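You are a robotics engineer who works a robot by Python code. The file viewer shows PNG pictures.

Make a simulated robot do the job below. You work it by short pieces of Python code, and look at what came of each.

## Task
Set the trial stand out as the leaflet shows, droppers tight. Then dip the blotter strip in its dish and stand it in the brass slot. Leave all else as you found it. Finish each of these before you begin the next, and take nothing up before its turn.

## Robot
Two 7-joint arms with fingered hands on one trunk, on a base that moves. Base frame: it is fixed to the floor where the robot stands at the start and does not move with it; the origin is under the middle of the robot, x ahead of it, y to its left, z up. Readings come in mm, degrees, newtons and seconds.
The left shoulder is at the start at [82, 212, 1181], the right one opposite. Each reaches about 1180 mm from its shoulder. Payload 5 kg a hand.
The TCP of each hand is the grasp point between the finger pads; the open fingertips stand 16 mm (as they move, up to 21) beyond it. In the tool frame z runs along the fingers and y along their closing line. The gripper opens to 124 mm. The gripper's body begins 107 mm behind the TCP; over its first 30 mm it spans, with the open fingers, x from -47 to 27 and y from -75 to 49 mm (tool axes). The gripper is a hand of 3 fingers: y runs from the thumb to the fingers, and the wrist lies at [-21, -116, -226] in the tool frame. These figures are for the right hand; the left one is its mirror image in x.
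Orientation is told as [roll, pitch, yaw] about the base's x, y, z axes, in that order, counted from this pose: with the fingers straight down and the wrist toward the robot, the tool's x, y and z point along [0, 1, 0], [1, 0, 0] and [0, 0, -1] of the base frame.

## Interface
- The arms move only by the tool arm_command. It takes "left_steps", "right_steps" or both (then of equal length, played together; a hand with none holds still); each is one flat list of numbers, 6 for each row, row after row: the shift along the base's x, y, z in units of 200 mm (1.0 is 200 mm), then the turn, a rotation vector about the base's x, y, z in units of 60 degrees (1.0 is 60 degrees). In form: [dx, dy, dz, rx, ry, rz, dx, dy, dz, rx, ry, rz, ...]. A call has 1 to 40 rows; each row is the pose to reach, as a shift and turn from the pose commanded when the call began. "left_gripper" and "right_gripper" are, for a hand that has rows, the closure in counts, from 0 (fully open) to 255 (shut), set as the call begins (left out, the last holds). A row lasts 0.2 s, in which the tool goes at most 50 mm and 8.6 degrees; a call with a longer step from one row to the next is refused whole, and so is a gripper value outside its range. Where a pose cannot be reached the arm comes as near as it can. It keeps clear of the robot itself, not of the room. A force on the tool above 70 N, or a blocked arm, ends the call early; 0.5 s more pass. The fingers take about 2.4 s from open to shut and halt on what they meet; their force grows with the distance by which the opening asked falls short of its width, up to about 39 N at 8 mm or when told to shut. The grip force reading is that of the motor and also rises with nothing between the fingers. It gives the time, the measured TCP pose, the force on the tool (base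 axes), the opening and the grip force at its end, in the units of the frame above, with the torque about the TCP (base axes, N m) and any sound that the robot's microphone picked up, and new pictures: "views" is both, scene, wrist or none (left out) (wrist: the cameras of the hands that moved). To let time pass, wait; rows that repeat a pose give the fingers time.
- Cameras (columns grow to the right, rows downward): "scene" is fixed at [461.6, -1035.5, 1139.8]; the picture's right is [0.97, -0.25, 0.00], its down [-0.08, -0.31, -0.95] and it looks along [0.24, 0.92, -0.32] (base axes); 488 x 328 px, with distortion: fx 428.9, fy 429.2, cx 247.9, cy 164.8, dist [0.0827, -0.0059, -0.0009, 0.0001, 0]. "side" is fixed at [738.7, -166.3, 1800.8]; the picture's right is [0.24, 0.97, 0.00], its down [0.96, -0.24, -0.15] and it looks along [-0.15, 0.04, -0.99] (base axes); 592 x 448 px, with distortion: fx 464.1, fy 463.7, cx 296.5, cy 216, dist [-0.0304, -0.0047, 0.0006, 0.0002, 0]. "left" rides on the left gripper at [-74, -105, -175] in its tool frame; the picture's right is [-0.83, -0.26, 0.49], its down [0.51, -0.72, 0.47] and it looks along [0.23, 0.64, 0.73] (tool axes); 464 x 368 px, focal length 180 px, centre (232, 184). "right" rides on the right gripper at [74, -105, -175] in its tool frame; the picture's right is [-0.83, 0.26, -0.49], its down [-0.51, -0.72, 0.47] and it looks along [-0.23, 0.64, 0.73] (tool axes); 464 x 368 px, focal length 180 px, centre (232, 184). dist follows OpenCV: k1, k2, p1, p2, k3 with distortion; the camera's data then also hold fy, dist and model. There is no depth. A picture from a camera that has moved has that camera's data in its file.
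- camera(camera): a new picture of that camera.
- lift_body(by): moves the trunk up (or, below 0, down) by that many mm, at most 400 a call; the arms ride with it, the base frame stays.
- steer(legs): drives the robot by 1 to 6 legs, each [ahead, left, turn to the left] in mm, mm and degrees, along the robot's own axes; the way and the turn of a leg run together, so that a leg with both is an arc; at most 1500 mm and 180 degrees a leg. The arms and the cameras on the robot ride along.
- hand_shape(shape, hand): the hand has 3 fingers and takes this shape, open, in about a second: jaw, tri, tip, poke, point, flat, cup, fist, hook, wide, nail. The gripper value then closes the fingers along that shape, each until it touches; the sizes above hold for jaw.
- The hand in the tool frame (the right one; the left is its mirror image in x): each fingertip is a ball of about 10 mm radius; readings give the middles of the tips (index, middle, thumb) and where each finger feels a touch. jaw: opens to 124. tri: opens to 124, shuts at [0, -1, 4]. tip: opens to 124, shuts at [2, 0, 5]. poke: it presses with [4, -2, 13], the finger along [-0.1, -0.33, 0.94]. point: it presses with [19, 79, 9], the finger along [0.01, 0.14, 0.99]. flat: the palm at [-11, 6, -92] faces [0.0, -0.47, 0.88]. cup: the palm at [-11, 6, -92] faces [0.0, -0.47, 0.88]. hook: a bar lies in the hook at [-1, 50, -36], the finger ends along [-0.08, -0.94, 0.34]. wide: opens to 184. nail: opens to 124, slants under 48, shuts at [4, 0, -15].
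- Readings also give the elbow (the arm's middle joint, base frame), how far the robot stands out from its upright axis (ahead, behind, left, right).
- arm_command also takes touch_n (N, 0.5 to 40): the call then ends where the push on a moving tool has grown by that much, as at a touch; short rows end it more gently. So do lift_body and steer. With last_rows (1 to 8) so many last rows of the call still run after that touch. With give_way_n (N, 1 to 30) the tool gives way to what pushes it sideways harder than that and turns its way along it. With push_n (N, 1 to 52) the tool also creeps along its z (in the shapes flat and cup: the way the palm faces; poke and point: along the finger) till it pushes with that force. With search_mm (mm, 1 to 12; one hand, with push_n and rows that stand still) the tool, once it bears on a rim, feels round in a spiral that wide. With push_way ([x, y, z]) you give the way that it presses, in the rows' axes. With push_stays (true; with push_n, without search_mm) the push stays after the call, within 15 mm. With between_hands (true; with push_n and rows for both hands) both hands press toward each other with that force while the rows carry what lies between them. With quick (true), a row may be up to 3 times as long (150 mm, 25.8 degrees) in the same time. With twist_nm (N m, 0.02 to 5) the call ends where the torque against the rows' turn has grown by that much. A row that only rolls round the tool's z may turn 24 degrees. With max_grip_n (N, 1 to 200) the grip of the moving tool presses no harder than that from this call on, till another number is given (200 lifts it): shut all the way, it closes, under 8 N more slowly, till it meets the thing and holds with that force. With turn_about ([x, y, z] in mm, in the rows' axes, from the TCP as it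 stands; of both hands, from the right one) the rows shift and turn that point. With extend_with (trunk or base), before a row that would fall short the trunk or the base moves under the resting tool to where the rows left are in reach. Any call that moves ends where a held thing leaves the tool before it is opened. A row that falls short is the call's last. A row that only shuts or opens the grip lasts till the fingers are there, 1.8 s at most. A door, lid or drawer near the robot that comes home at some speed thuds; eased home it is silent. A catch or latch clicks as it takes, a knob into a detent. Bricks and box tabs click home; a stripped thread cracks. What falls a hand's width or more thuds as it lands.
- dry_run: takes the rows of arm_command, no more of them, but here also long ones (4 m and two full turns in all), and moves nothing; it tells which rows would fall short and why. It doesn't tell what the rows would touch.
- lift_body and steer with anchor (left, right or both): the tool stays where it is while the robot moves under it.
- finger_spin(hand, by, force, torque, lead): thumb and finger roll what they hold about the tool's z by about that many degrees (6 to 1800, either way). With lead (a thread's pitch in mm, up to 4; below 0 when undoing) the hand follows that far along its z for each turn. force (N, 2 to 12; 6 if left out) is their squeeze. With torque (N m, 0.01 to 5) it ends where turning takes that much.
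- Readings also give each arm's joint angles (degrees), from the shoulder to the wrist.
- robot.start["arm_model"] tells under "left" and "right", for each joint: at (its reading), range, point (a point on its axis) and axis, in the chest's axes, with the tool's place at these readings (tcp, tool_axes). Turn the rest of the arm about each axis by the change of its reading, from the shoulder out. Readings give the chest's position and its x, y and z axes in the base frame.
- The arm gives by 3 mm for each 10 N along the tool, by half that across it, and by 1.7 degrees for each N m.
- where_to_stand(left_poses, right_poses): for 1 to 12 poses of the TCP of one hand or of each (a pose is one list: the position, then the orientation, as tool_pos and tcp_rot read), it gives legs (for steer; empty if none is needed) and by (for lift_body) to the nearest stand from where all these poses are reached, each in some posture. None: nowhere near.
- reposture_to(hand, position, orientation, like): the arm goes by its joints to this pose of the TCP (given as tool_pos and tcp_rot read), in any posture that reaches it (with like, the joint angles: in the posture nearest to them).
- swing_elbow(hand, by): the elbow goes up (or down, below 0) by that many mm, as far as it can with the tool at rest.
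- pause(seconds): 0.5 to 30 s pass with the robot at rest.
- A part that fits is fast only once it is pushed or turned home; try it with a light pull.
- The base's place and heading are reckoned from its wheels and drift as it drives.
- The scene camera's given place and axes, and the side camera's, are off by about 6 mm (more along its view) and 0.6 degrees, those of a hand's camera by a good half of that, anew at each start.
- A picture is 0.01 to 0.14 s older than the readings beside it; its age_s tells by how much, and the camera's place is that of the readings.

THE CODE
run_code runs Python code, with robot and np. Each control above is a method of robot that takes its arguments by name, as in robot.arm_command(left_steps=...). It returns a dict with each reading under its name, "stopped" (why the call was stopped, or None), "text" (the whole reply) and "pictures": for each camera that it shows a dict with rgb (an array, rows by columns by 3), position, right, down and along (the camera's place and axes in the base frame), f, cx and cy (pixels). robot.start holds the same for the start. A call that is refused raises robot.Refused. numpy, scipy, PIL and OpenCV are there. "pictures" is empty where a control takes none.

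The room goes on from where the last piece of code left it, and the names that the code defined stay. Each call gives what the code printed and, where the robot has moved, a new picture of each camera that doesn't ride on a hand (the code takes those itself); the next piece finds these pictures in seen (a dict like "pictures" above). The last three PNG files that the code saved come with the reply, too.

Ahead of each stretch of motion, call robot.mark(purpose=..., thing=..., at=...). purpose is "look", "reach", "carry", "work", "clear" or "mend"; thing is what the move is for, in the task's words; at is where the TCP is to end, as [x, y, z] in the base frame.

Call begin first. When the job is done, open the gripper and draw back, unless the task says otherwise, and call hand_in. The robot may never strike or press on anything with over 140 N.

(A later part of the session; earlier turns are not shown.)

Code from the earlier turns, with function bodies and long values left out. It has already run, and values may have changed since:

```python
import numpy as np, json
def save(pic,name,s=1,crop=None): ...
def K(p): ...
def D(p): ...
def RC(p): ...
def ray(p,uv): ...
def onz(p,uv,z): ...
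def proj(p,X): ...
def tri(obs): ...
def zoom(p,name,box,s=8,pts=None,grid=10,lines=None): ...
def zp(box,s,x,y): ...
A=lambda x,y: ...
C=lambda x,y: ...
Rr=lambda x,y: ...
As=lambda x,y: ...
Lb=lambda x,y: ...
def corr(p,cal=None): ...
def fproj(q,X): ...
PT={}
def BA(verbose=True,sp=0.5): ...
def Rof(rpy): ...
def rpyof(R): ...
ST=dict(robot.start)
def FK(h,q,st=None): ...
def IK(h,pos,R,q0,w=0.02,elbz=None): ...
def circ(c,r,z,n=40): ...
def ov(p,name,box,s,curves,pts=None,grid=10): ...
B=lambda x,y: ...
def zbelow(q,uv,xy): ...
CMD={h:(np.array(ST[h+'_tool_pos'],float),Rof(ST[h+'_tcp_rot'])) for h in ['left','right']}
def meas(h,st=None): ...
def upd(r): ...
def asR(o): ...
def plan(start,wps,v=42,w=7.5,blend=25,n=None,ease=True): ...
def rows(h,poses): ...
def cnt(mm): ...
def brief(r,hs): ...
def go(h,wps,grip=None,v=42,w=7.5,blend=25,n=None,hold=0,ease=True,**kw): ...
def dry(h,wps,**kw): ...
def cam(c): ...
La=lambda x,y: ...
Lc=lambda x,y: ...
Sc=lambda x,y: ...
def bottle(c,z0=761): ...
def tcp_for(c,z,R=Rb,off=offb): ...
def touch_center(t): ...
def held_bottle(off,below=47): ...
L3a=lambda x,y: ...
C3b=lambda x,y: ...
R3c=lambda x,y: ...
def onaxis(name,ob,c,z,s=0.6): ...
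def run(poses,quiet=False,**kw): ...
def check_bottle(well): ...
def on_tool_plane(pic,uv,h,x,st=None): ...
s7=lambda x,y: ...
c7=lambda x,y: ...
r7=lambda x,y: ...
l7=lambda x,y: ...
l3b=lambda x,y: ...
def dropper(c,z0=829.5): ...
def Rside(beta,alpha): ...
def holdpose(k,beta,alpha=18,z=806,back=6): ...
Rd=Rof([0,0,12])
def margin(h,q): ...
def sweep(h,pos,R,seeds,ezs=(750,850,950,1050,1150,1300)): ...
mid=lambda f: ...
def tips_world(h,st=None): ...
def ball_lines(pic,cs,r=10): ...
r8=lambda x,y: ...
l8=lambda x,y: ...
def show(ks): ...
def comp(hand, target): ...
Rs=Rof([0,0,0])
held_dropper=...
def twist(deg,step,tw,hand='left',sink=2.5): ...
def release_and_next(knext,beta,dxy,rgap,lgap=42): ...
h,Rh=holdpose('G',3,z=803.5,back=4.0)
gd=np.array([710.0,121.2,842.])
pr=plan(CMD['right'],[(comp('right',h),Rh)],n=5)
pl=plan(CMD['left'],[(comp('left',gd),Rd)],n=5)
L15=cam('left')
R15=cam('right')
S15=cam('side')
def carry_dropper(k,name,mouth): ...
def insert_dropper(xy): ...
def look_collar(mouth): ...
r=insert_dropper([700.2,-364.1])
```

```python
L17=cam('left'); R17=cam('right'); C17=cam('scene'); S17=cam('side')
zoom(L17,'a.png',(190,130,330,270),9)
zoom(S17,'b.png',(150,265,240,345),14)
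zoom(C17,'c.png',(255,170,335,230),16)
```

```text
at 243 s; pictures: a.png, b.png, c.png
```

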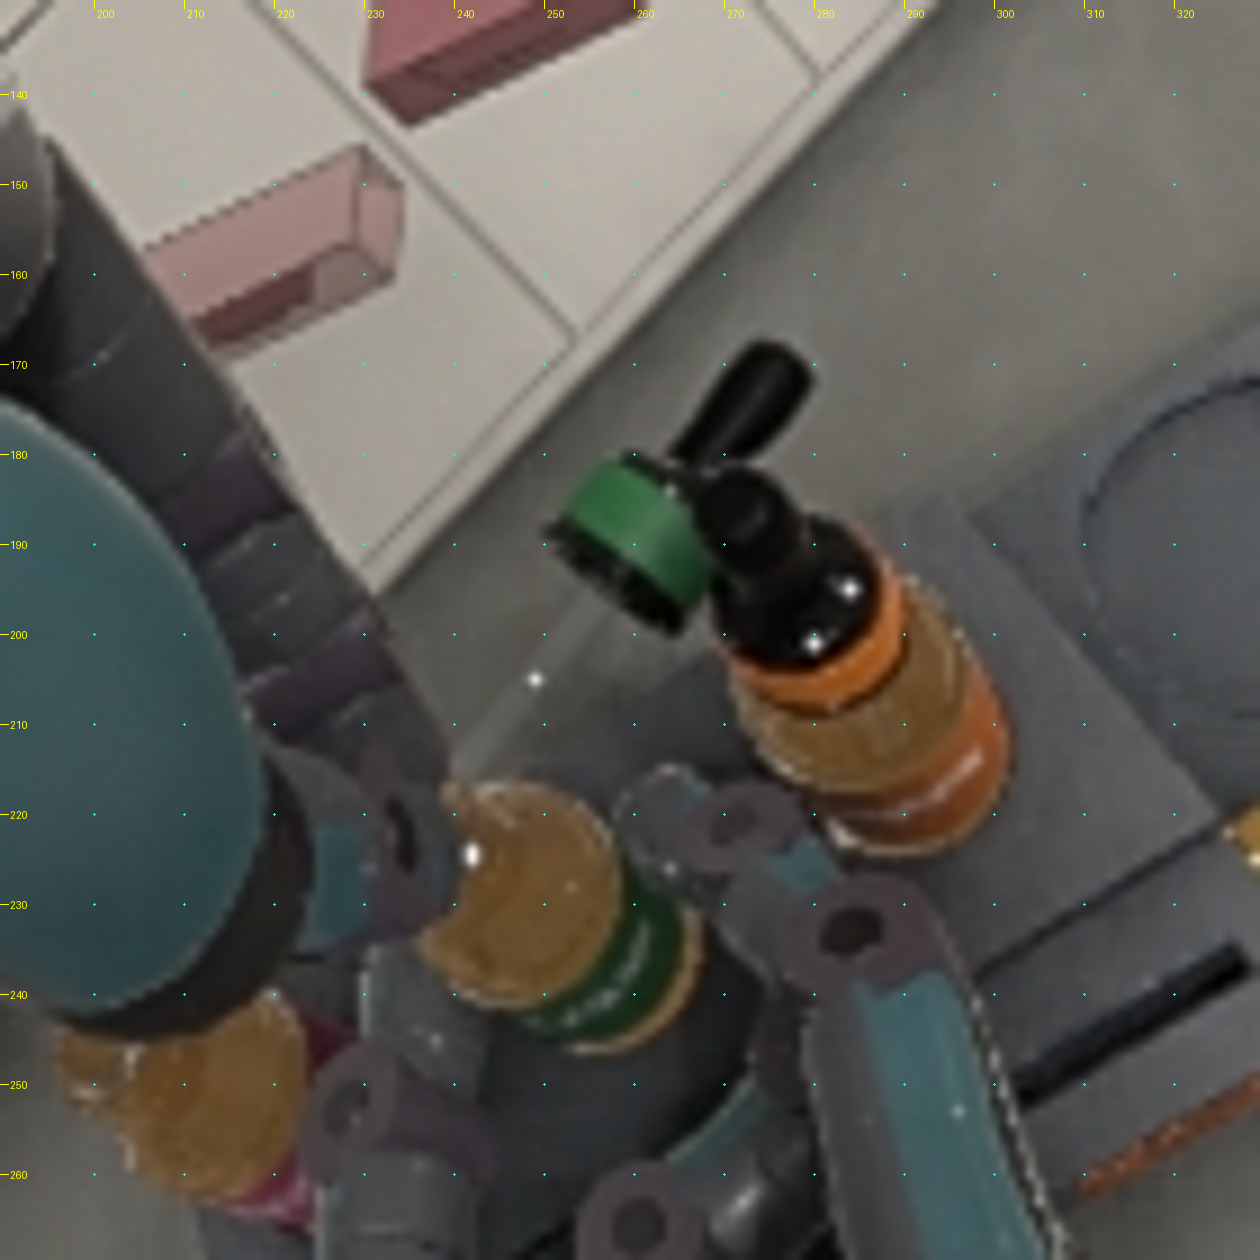

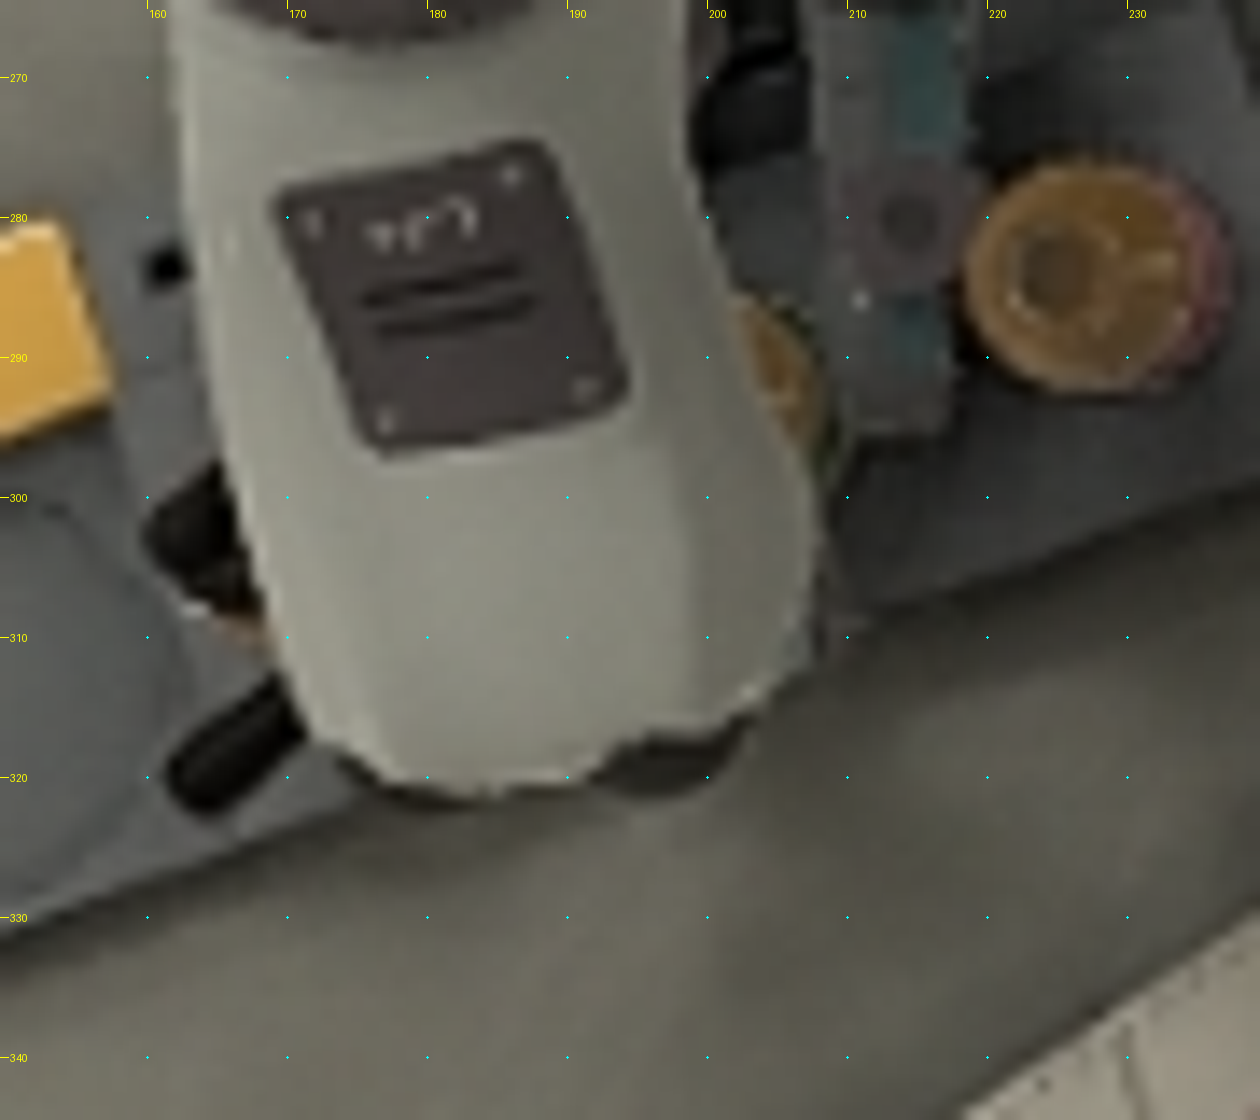

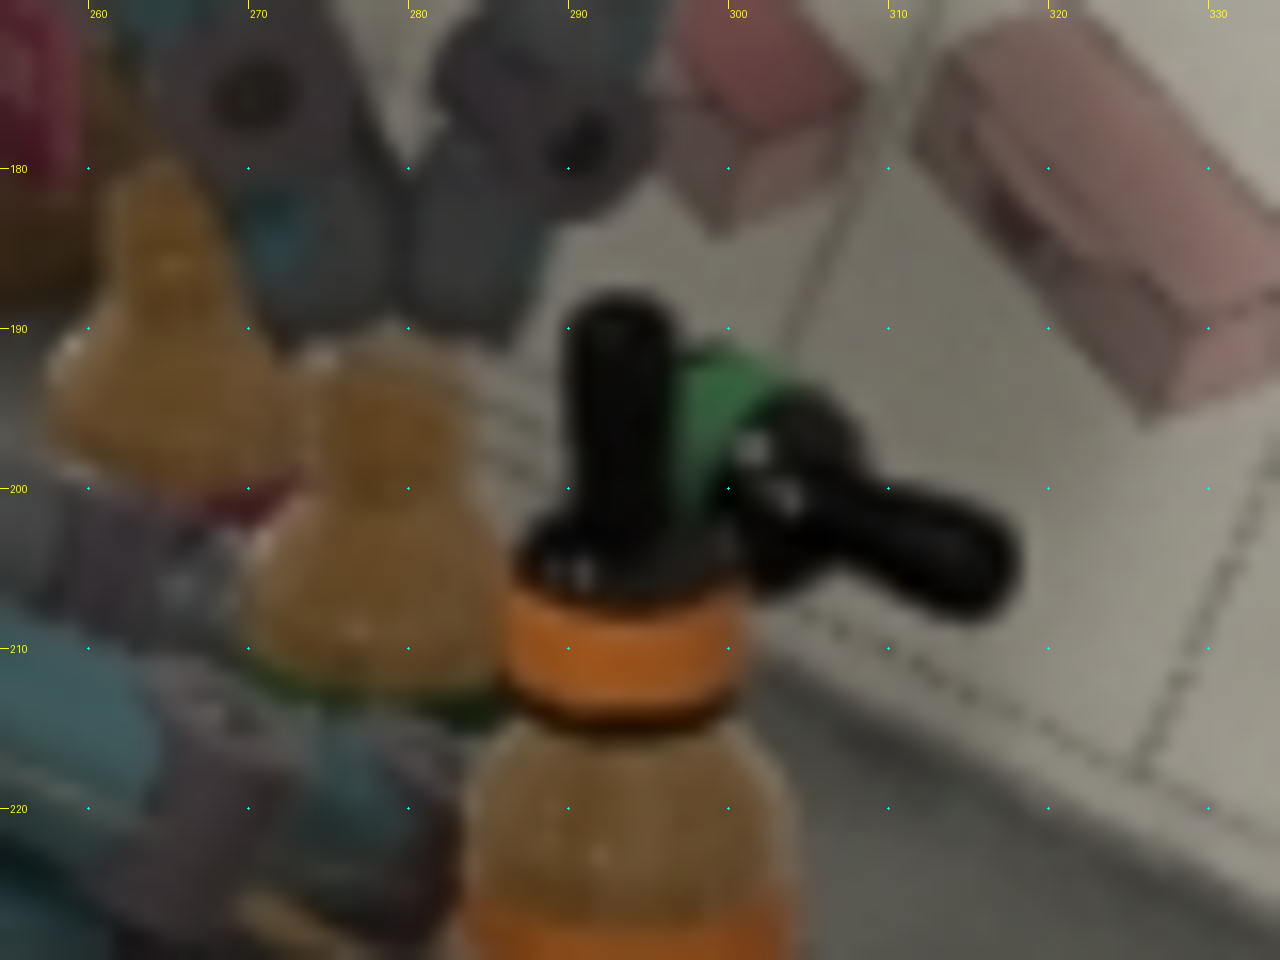

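```python
l=lambda x,y:(corr(L17),zp((190,130),9,x,y)); s=lambda x,y:(corr(S17),zp((150,265),14,x,y)); c_=lambda x,y:(corr(C17),zp((255,170),16,x,y))
bt,e=tri([l(778,375),s(200,780),c_(968,560)]); print('bulb end',bt.round(1),e)
ct,e=tri([l(668,510),c_(783,492)]); print('collar top',ct.round(1),e)
ob,e=tri([l(748,515),s(185,545),c_(620,325)]); print('orange bulb',ob.round(1),e)
def cyl(c,u,prof):
    u=u/np.linalg.norm(u); a=np.cross(u,[0,0,1.]); a/=np.linalg.norm(a); b=np.cross(u,a); t=np.linspace(0,2*np.pi,40)
    return [c+u*z+r*(np.outer(np.cos(t),a)+np.outer(np.sin(t),b)) for r,z in prof]
u=(ct-bt)/np.linalg.norm(ct-bt); print(u)
prof=[(6,0),(12,24),(12,39),(3.5,39),(3.5,65),(3.5,89),(1.5,99)]
cvd=cyl(bt,u,prof); print('tip',bt+99*u)
ov(L17,'a.png',(190,130,330,270),8,cvd,grid=0); ov(R17,'b.png',(160,130,260,230),11,cvd,grid=0); ov(C17,'c.png',(255,170,335,230),14,cvd,grid=0)
print(robot.camera(camera='scene').keys())
```

```text
bulb end [ 735.5 -439.7  852.1] [0.3, 0.3, 0.3]
collar top [ 725.3 -416.4  851.2] [0.2, 0.2]
orange bulb [ 702.1 -427.8  876.4] [1.1, 1.1, 0.5]
[-0.4011443   0.91529377 -0.03633947]
tip [ 695.79632773 -349.07198551  848.53617736]
dict_keys(['stopped', 'text', 'taken', 'pictures'])
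at 247 s; pictures: a.png, b.png, c.png
```

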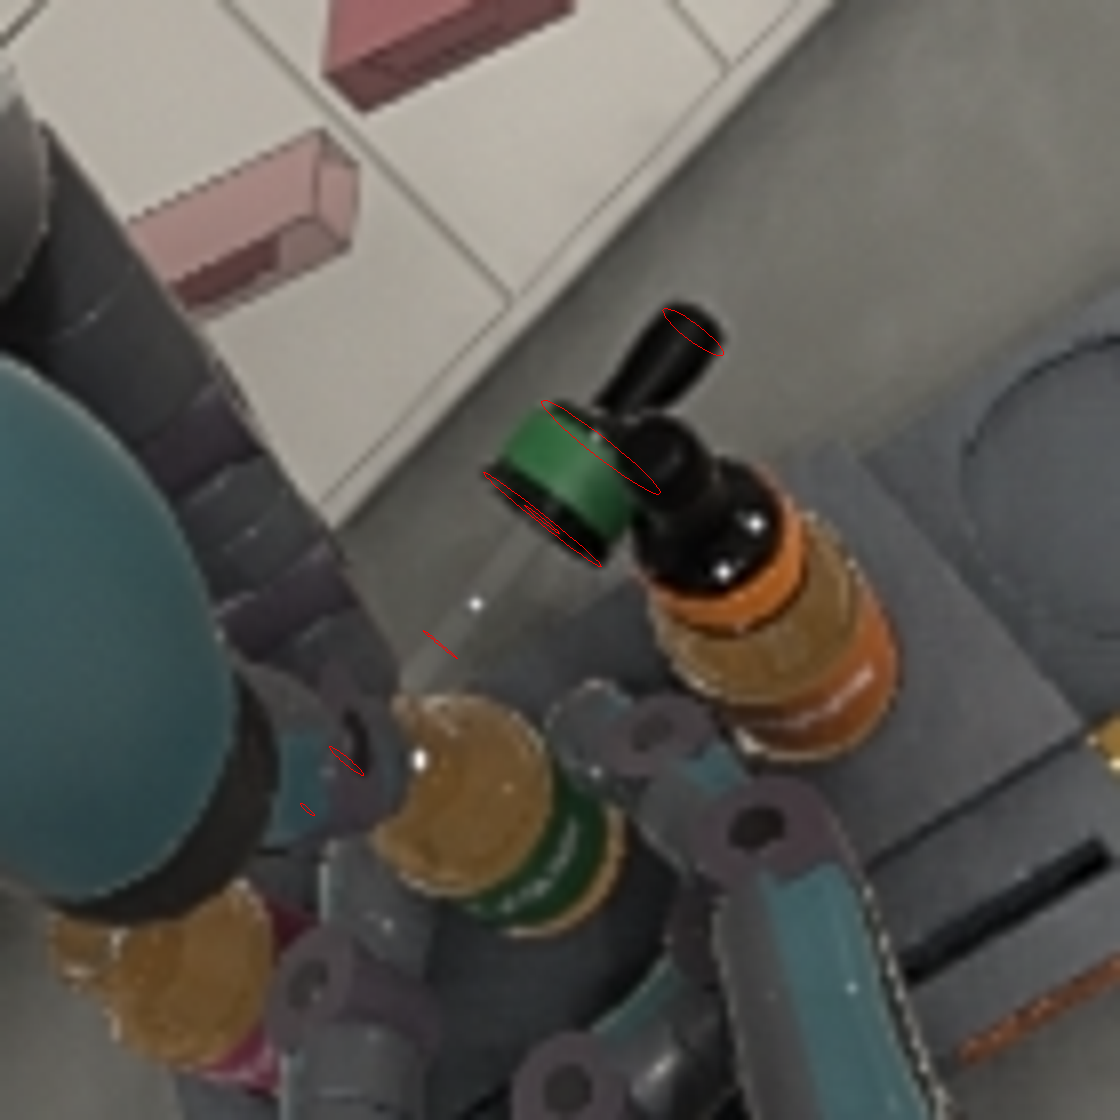

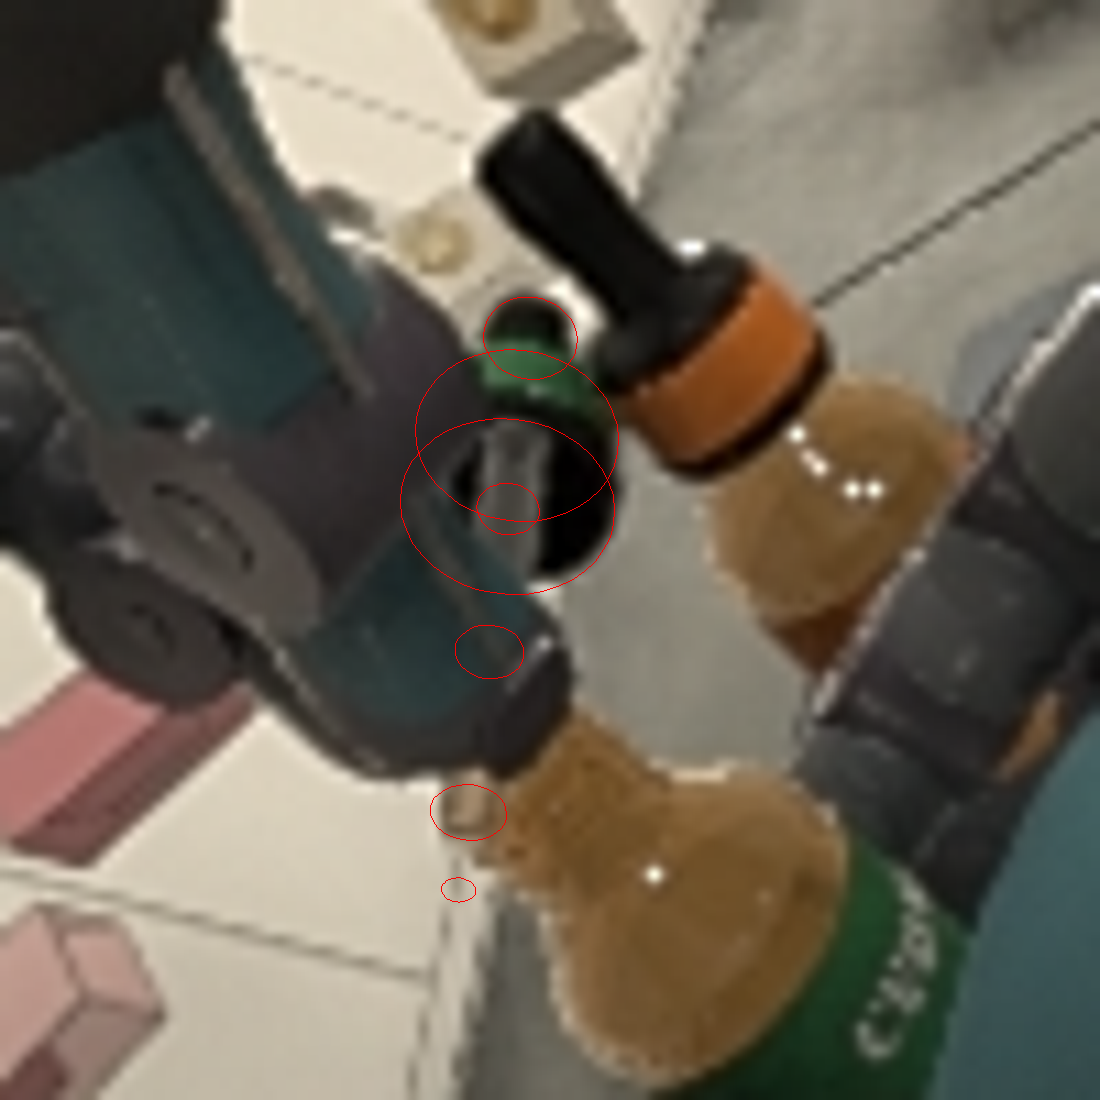

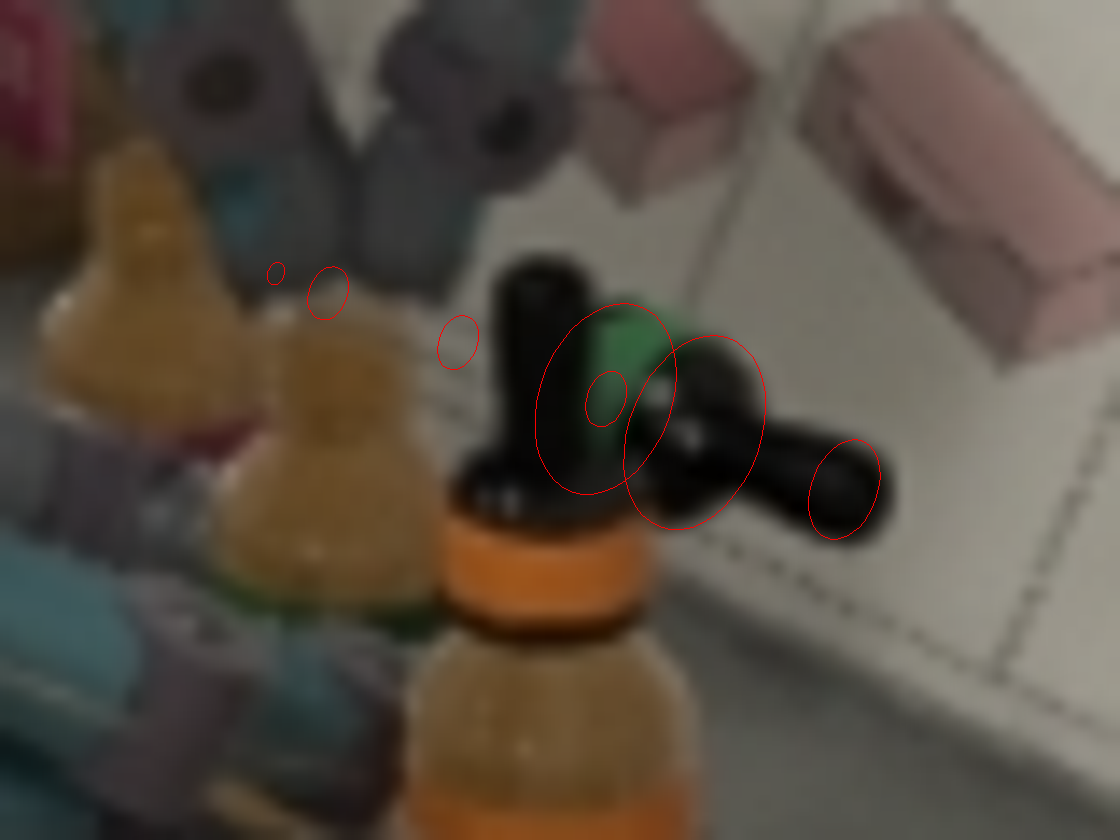

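```python
r=upd(robot.pause(seconds=1.0)); brief(r,['left','right'])
# obstacles on the right side: diffuser and leaflet
print('diffuser top',tri([(corr(S17),(8,368)),(corr(C17),(460,254))]))
print('leaflet edge',onz(corr(S17),(131,405),763).round(0),onz(corr(S17),(294,294),763).round(0))
v=np.array([0.401,-0.916,0]); n_=np.array([0.916,0.401,0]); zz=np.array([0,0,1.])
def Rbulb(al,ga):
    al,ga=np.radians([al,ga]); y=np.cos(ga)*n_-np.sin(ga)*zz; w=-np.cos(ga)*zz-np.sin(ga)*n_; z=-np.cos(al)*v+np.sin(al)*w
    return np.array([np.cross(y,z),y,z]).T
gp=np.array([735.5,-439.7,852.1])-4*v
for al,ga in [(45,0),(45,20),(35,20),(55,15),(30,10)]:
    R=Rbulb(al,ga); p=gp-R[:,2]*4
    print(al,ga,'wrist',(p+R@[-21,-116,-226]).round(0),'cam',(p+R@[74,-105,-175]).round(0),rpyof(R).round(0))
    sweep('right',p,R,[[40,60,-30,100,0,-80,120]],ezs=(850,1000,1150))
```

```text
t 251.8 stopped: None
  left [701.1, -363.5, 868.1] [0.1, 0.1, -0.4] F [1.1, 0.7, 2.1] T [-0.01, -0.02, -0.01] gap 0.0 gf 9.9 
    tips [[-4.0, 5.9, 4.8], [12.2, -3.4, -70.5], [-0.6, -7.9, 3.1]] q [113.9, -9.4, -93.1, 79.5, 46.5, -86.9, 91.1] el [544.5, 97.5, 1125.6]
  right [697.7, -364.1, 804.2] [71.8, 0.1, -87.2] F [0.4, -0.6, -0.3] T [0.04, 0.0, 0.01] gap 31.9 gf 10.0 
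    tips [[2.2, 24.2, 3.5], [-12.2, -2.7, -70.6], [0.9, -25.7, 2.8]] q [26.2, 31.0, -14.7, 121.9, -38.2, -70.1, 146.0] el [84.9, -447.8, 766.8]
  | left_mean force: [0.62, 0.28, 2.34]
  | right_mean force: [-0.16, -0.35, -0.1]
  | right_touch: [[1.7, 16.9, 4.9], -, [0.7, -15.5, 2.0]]
diffuser top (array([ 754.91887051, -725.3209778 ,  919.87059721]), [3.7, 3.7])
leaflet edge [ 894. -571.  763.] [ 749. -173.  763.]
45 0 wrist [ 699. -645. 1000.] cam [ 667. -546. 1031.] [45.  0. 24.]
   850 [  63.   30.   18.   75.   74. -105.  -12.] m 10 [ 325. -459.  850.]
   1000 [ 68.  61. -32.  75. 118. -71. -15.] m 44 [ 257. -619. 1000.]
   1150 [ 114.   69. -103.   75.  154.  -56.  -33.] m 10 [ 282. -646. 1149.]
45 20 wrist [ 752. -622. 1031.] cam [ 729. -519. 1056.] [45. 20. 24.]
   850 [  70.   30.   11.   69.   64. -115.   -2.] m 0 [ 366. -458.  884.]
   1000 [ 77.  55. -34.  69. 104. -88.   1.] m 27 [ 310. -592. 1000.]
   1150 [ 115.   64. -100.   69.  138.  -68.  -11.] m 26 [ 325. -624. 1149.]
35 20 wrist [ 750. -648. 1000.] cam [ 736. -549. 1041.] [55. 20. 24.]
   850 [  70.   30.   14.   64.   69. -115.    2.] m 0 [ 367. -458.  884.]
   1000 [ 77.  55. -36.  64. 113. -87.   1.] m 28 [ 311. -592. 1000.]
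   1150 [ 116.   62. -107.   64.  151.  -70.  -14.] m 13 [ 334. -618. 1149.]
55 15 wrist [ 733. -599. 1052.] cam [ 703. -496. 1062.] [35. 15. 24.]
   850 [  68.   27.   15.   76.   56. -115.  -10.] m 0 [ 364. -439.  866.]
   1000 [ 74.  57. -31.  76.  98. -83.  -2.] m 32 [ 293. -602. 1000.]
   1150 [113.  67. -95.  76. 128. -63. -11.] m 36 [ 302. -637. 1149.]
30 10 wrist [ 729. -667.  968.] cam [ 711. -575. 1022.] [60. 10. 24.]
   850 [  69.   26.   23.   64.   70. -115.   -3.] m 0 [ 367. -433.  865.]
   1000 [ 74.  58. -38.  64. 125. -81.  -8.] m 34 [ 291. -603.  999.]
   1150 [ 114.   64. -108.   64.  164.  -68.  -26.] m 0 [ 323. -625. 1139.]
at 252 s; pictures: scene, side
```

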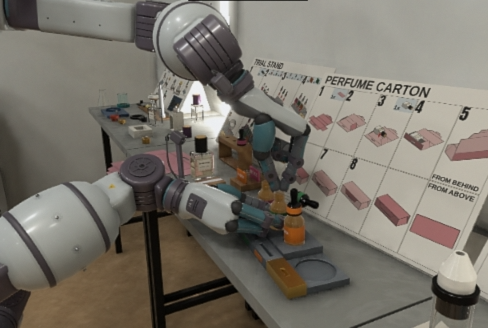

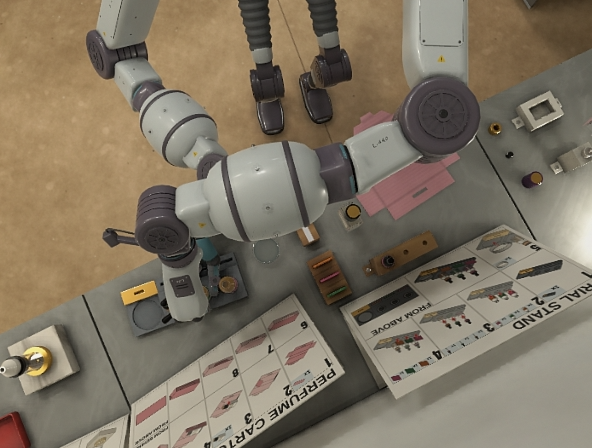

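```python
print(ST['chest position'],robot.start['chest position'])
Rg=Rbulb(45,20); pg=gp-Rg[:,2]*4
ph,Rh0=CMD['right']
wr=[(ph-Rh0[:,2]*62,Rh0),([625,-480,850],Rside(35,24)),([715,-525,885],Rside(85,38)),(pg-Rg[:,2]*42,Rg)]
pr=plan(CMD['right'],wr,v=36,w=6.5,blend=20)
def hand_spheres(h,p,R,gap=24):
    sx=1 if h=='right' else -1; g=gap/2
    S=[([0,g+9,5],10),([0,g+20,-12],10),([0,g+32,-42],11),([0,35,-90],25),([0,-g-10,3],11),([0,-g-15,-15],13),([0,-g-22,-60],19),([0,-30,-115],32),([-5,-60,-150],35),([-21,-90,-185],42),([-21,-116,-226],62),([74,-105,-175],24),([40,-105,-180],14),([-14,5,-40],12),([-14,38,-40],12)]
    return [(p+R@(np.array(c)*[sx,1,1]),r) for c,r in S]
def clear(h,poses,obst,gap=24):
    out=[]
    for p,R in poses:
        m=min((np.linalg.norm(c-o)-r-ro,i,j) for i,(c,r) in enumerate(hand_spheres(h,p,R,gap)) for j,(o,ro) in enumerate(obst)); out.append((int(m[0]),m[1],m[2]))
    return out
lo=hand_spheres('left',*meas('left'),gap=0)
ob_=[(np.array([702.5,-427.5,z]),6.5) for z in (858,866,874)]+[(np.array([704,-426.5,842]),13)]+[(np.array([705.5,-425.5,z]),17) for z in (795,810,822)]
dif=[(np.array([755,-725,z]),30) for z in (800,850,895)]
print(len(pr)); print(clear('right',pr,lo)); print(clear('right',pr+[(pg,Rg)],ob_)); print(clear('right',pr,dif))
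print(min(c[2]-r for p,R in pr for c,r in hand_spheres('right',p,R)))
d=robot.dry_run(right_steps=rows('right',pr+plan(pr[-1],[(pg,Rg)]))); print(d['text'])
```

```text
[65.9, 0.7, 1192.4] [66.1, -0.6, 1190.6]
23
[(38, 5, 4), (40, 4, 4), (45, 4, 4), (47, 4, 4), (57, 4, 4), (71, 4, 4), (88, 4, 5), (99, 11, 11), (93, 11, 11), (88, 11, 11), (85, 11, 11), (86, 11, 11), (90, 11, 11), (98, 11, 11), (108, 11, 11), (119, 11, 11), (119, 11, 11), (118, 4, 5), (108, 0, 1), (98, 0, 1), (89, 0, 1), (84, 0, 1), (81, 0, 1)]
[(16, 0, 5), (32, 0, 6), (39, 0, 6), (35, 0, 6), (38, 0, 6), (47, 0, 6), (59, 0, 3), (67, 0, 3), (64, 0, 3), (62, 4, 3), (60, 4, 3), (60, 4, 3), (62, 4, 3), (65, 4, 2), (69, 4, 2), (74, 4, 2), (68, 4, 2), (60, 4, 2), (52, 4, 2), (45, 4, 2), (40, 4, 2), (38, 4, 2), (37, 4, 2), (4, 4, 0)]
[(292, 2, 0), (300, 2, 1), (293, 2, 1), (270, 2, 1), (248, 2, 1), (226, 2, 1), (205, 2, 1), (185, 3, 2), (165, 3, 2), (146, 3, 2), (128, 3, 2), (113, 3, 2), (99, 3, 2), (89, 3, 2), (82, 3, 2), (81, 3, 2), (88, 7, 2), (81, 9, 2), (76, 9, 2), (74, 10, 2), (79, 10, 2), (86, 10, 2), (90, 10, 2)]
796.3936480736315
every row is in reach
right fingertips at the last pose, as now bent (base frame): [[754.0, -427.0, 845.0], [770.0, -488.0, 895.0], [713.0, -447.0, 862.0]]
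at 257 s; pictures: scene, side
```

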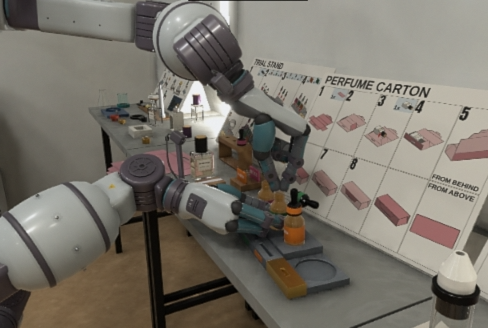

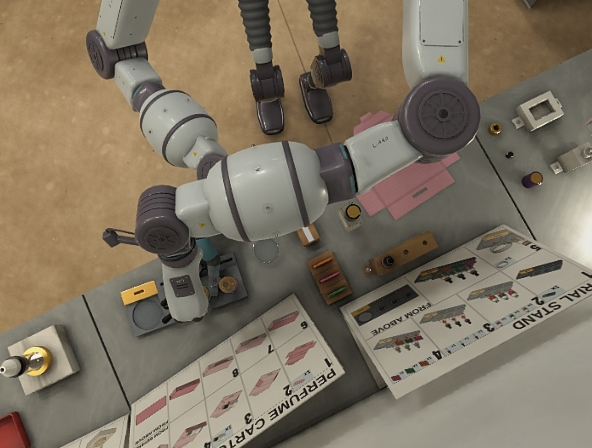

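```python
robot.mark(purpose='mend',thing='green dropper',at=pg.tolist())
r=run({'left':[CMD['left']]*2},push_n=3,push_stays=True)
r=run({'right':[CMD['right']]},right_gripper=cnt(35),quiet=True)
r=go('right',[(ph-Rh0[:,2]*45,Rh0)],v=12); brief(r,['left'])
C18=cam('scene'); L18=cam('left')
ov(L18,'a.png',(190,130,330,270),6,cvd,grid=0); ov(C18,'c.png',(255,170,335,230),12,cvd,grid=0)
```

```text
t 258.7 stopped: None
  left [701.2, -363.6, 868.1] [0.1, 0.1, -0.4] F [0.6, 0.3, 2.9] T [-0.02, 0.01, 0.0] gap 0.0 gf 10.4 
    tips [[-4.0, 5.9, 4.8], [12.2, -3.4, -70.5], [-0.6, -7.9, 3.1]] q [113.9, -9.4, -93.1, 79.5, 46.5, -86.9, 91.1] el [544.5, 97.5, 1125.6]
  | left_mean force: [0.03, 0.18, 2.15]
  | left_still pressing with: 3
  | right_mean force: [-0.29, 0.09, -0.38]
  | right_touch: [[1.9, 16.8, 5.2], -, [0.4, -16.3, 1.5]]
  | left joints allow a turn about the tool's z of: [150.0, -50.0]
t 262.1 stopped: None
  right [654.5, -367.1, 817.3] [71.8, 0.1, -87.2] F [0.0, -0.5, 0.0] T [-0.01, 0.02, 0.02] gap 37.5 gf 0.1 
    tips [[1.1, 28.0, 4.8], [-12.6, -3.6, -58.4], [0.0, -27.9, 2.7]] q [20.8, 32.3, -12.6, 127.9, -38.5, -71.5, 145.7] el [44.7, -461.4, 772.4]
  | left_still pressing with: 3
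  | right joints allow a turn about the tool's z of: [120.0, -190.0]
t 262.1 stopped: None
  left [701.1, -363.5, 868.1] [0.1, 0.1, -0.4] F [0.5, 0.8, 2.5] T [-0.02, -0.04, 0.02] gap 0.0 gf 10.0 
    tips [[-4.0, 5.9, 4.8], [12.2, -3.4, -70.5], [-0.6, -7.9, 3.1]] q [113.9, -9.4, -93.1, 79.5, 46.5, -86.9, 91.1] el [540.6, 94.4, 1122.4]
  | left_still pressing with: 3
  | right joints allow a turn about the tool's z of: [120.0, -190.0]
at 264 s; pictures: scene, side, a.png, c.png
```

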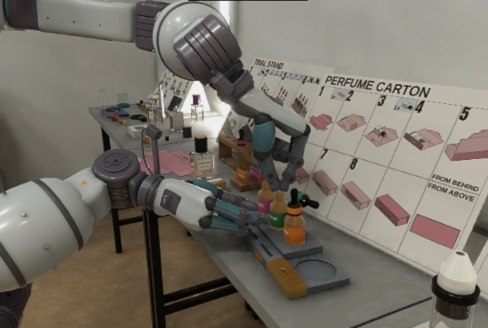

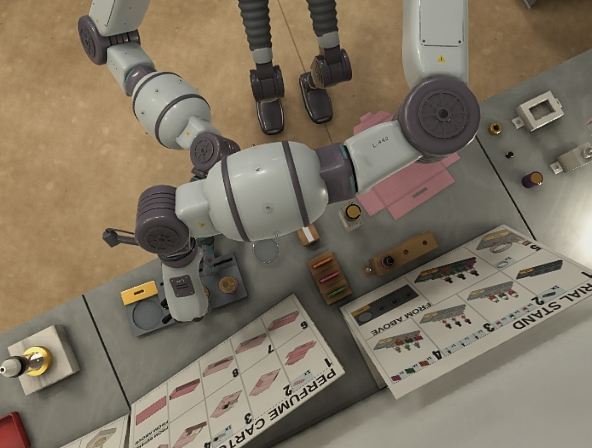

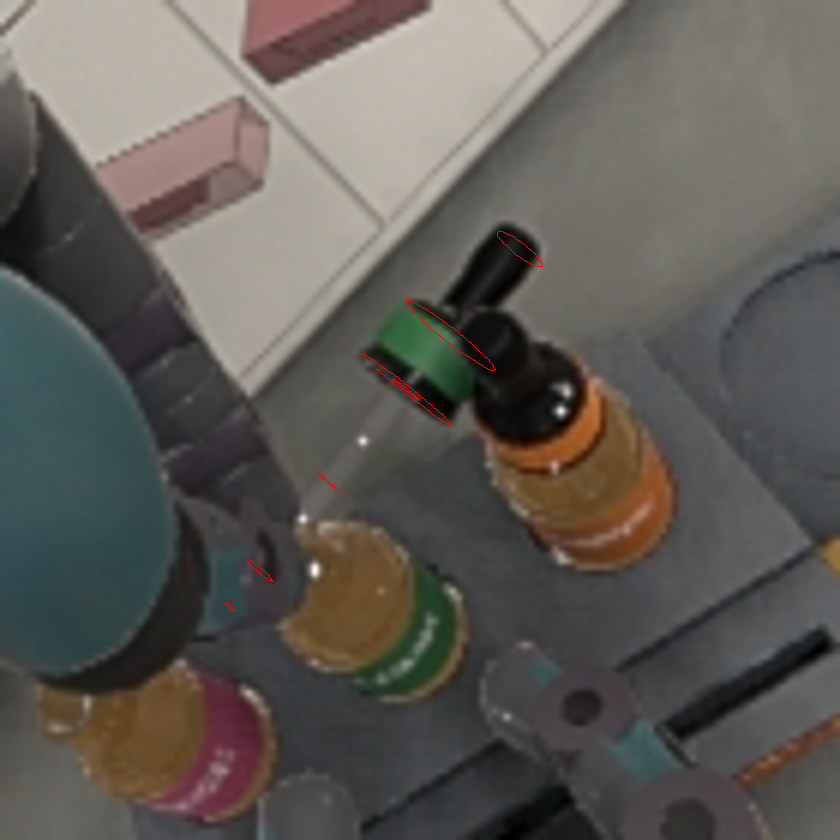

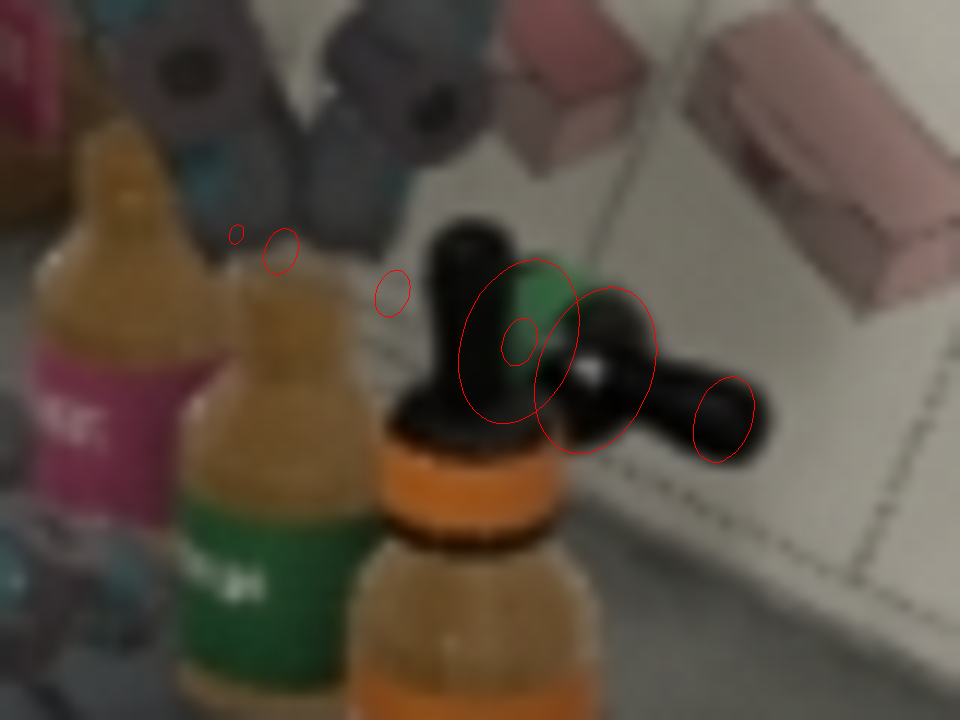

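```python
wr=[(ph-Rh0[:,2]*64+[0,-15,0],Rh0),([625,-480,850],Rside(35,24)),([715,-525,885],Rside(85,38)),(pg-Rg[:,2]*50,Rg),(pg-Rg[:,2]*26,Rg)]
d=dry('right',wr+[(pg,Rg)],v=34,w=6,blend=18)
if 'every row is in reach' in d['text']:
    r=go('right',wr,v=34,w=6,blend=18,grip=cnt(22)); brief(r,['left'])
    C19=cam('scene'); L19=cam('left'); R19=cam('right'); S19=cam('side')
    tb=lambda pic:ball_lines(pic,[tips_world('right')[0]],8.7)+ball_lines(pic,[tips_world('right')[2]],10.5)
    ov(L19,'a.png',(220,120,330,230),10,cvd+tb(L19),grid=10); ov(C19,'c.png',(275,160,355,230),13,cvd+tb(C19),grid=10); ov(R19,'b.png',(170,170,280,280),10,cvd+tb(R19),grid=10)
```

```text
every row is in reach
right fingertips at the last pose, as now bent (base frame): [[757.0, -425.0, 843.0], [762.0, -482.0, 886.0], [710.0, -448.0, 863.0]]
t 274.4 stopped: None
  right [747.5, -452.7, 873.7] [44.8, 19.8, 23.3] F [0.1, 0.4, 0.0] T [0.0, 0.01, -0.01] gap 22.6 gf 0.0 
    tips [[2.3, 21.0, 5.0], [-12.4, -3.7, -55.8], [0.3, -22.1, 3.0]] q [-44.6, 121.9, 46.4, 65.8, -21.6, 65.0, 158.5] el [355.7, -603.3, 1221.9]
  | left_still pressing with: 3
  | right joints allow a turn about the tool's z of: [10.0, -60.0]
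t 274.4 stopped: None
  left [698.4, -364.3, 867.2] [0.1, 0.1, -0.4] F [-0.5, -0.5, 2.3] T [-0.01, 0.03, 0.03] gap 0.0 gf 9.9 
    tips [[-4.0, 5.9, 4.8], [12.2, -3.4, -70.5], [-0.6, -7.9, 3.1]] q [114.2, -9.4, -92.8, 79.7, 46.6, -87.3, 91.0] el [545.5, 96.7, 1118.8]
  | left_still pressing with: 3
  | right joints allow a turn about the tool's z of: [10.0, -60.0]
at 278 s; pictures: scene, side, a.png, c.png, b.png
```

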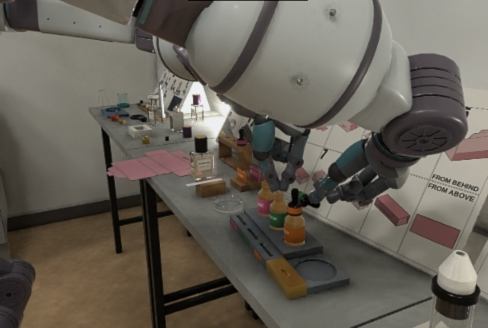

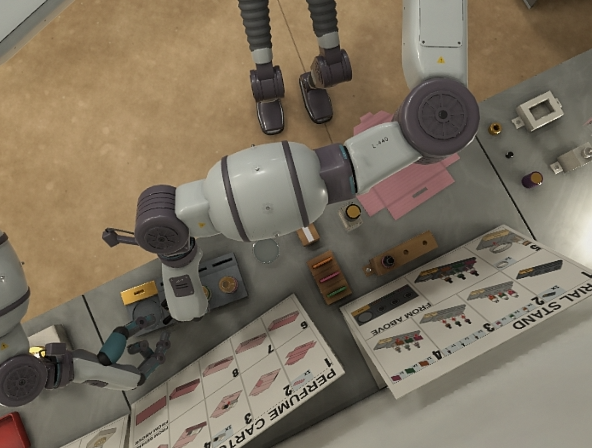

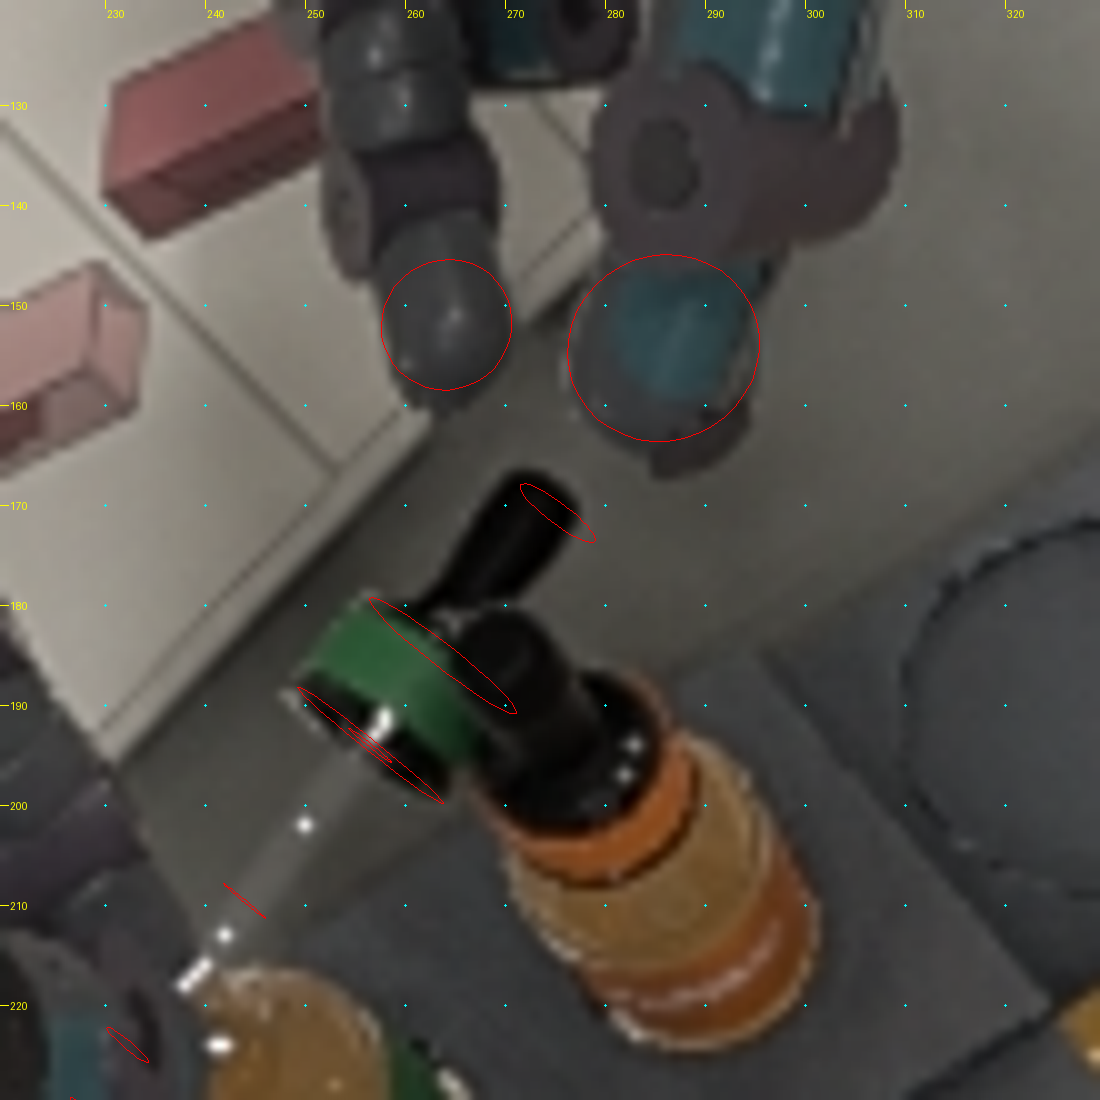

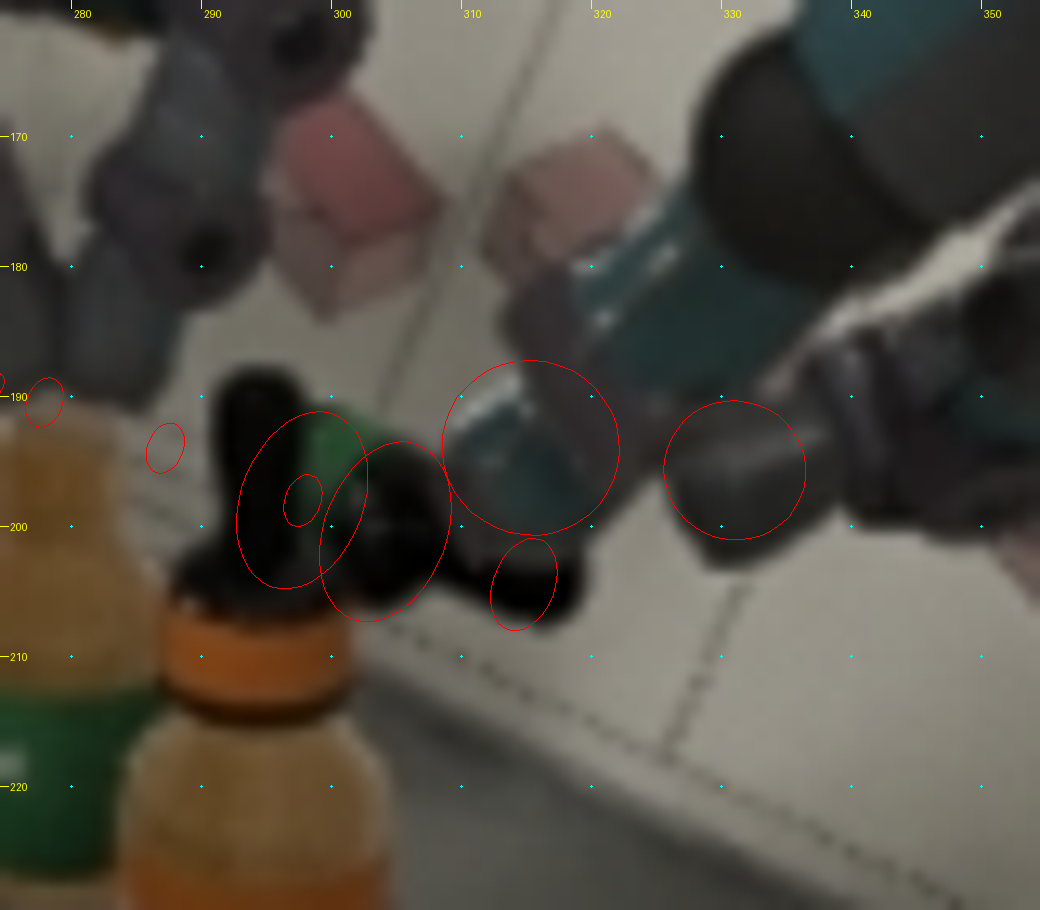

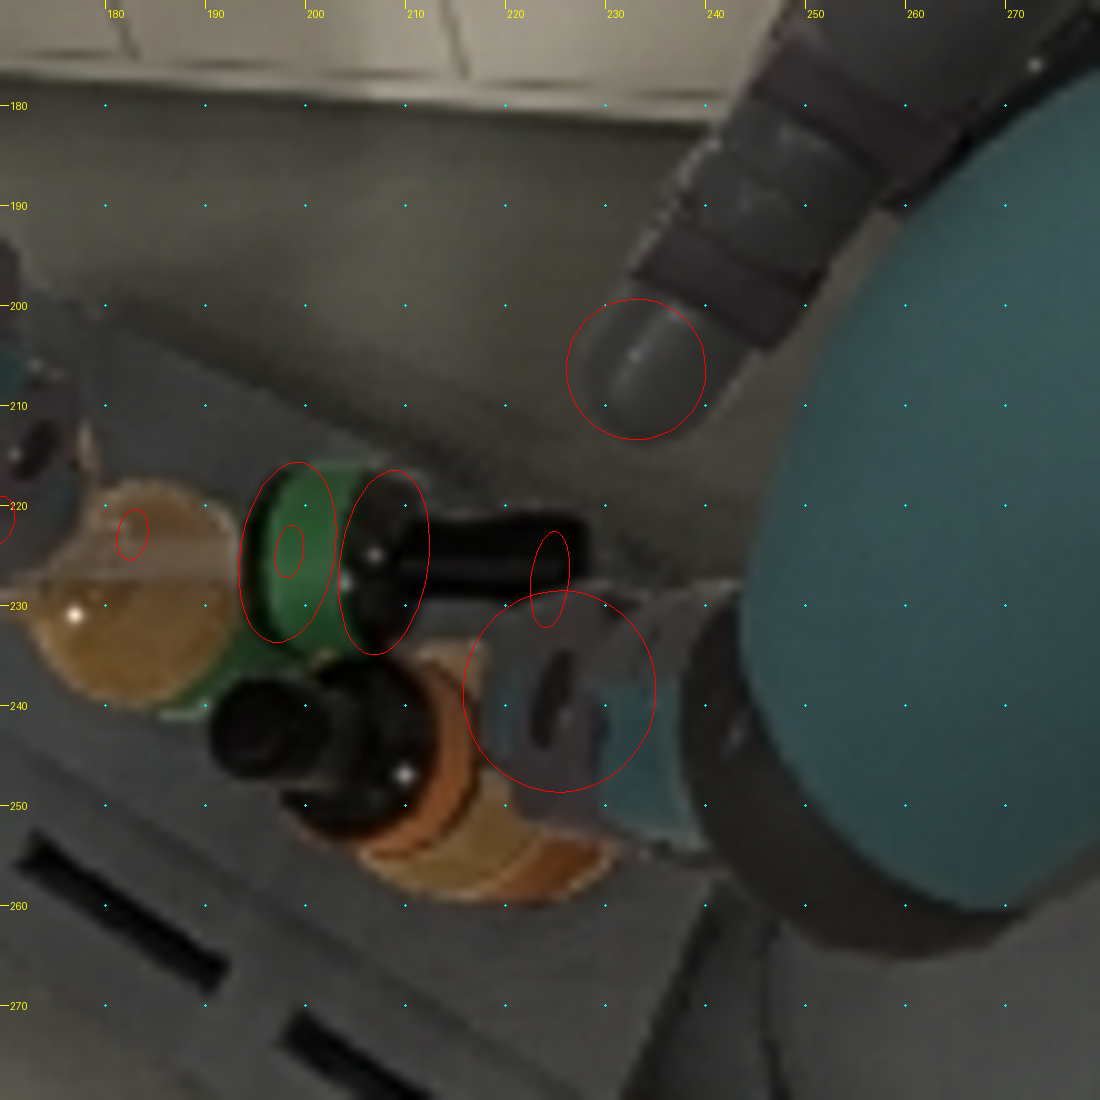

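```python
bt2,e=tri([(corr(L19),zp((220,120),10,540,503)),(corr(R19),zp((170,170),10,555,562)),(corr(C19),zp((275,160),13,540,583))]); print(bt2.round(1),e)
v2=bt2-np.array([700.5,-364.3,850.5]); v2/=np.linalg.norm(v2); print(v2)
gp2=bt2-5*v2; pg2=gp2-Rg@np.array([1.3,0.3,4.0])
r=go('right',[(comp('right',pg2),Rg)],v=10,touch_n=3)
p,R=meas('right'); print('bulb in tool',(R.T@(gp2-p)).round(1))
L20=cam('left'); R20=cam('right'); C20=cam('scene')
cvd=cyl(bt2,-v2,prof)
ov(L20,'a.png',(220,120,330,230),9,cvd+tb(L20),grid=10); ov(C20,'c.png',(275,160,355,230),12,cvd+tb(C20),grid=10); ov(R20,'b.png',(170,170,280,280),9,cvd+tb(R20),grid=10)
```

```text
[ 738.  -438.7  851.9] [0.5, 0.4, 0.3]
[ 0.45001047 -0.89285643  0.01726185]
t 283.7 stopped: None
  right [738.9, -439.0, 852.4] [44.8, 19.9, 23.2] F [0.5, -0.3, 1.1] T [-0.02, 0.02, -0.02] gap 22.6 gf 0.0 
    tips [[2.3, 21.0, 5.0], [-12.4, -3.7, -55.8], [0.3, -22.1, 3.0]] q [-45.0, 121.9, 44.6, 68.6, -20.5, 61.7, 157.6] el [355.3, -604.2, 1224.0]
  | left_still pressing with: 3
  | right_touch: [-, -, [2.5, -25.5, 15.5]]
  | right joints allow a turn about the tool's z of: [30.0, -70.0]
bulb in tool [ 3.3 -0.8  4.5]
at 287 s; pictures: scene, side, a.png, c.png, b.png
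```

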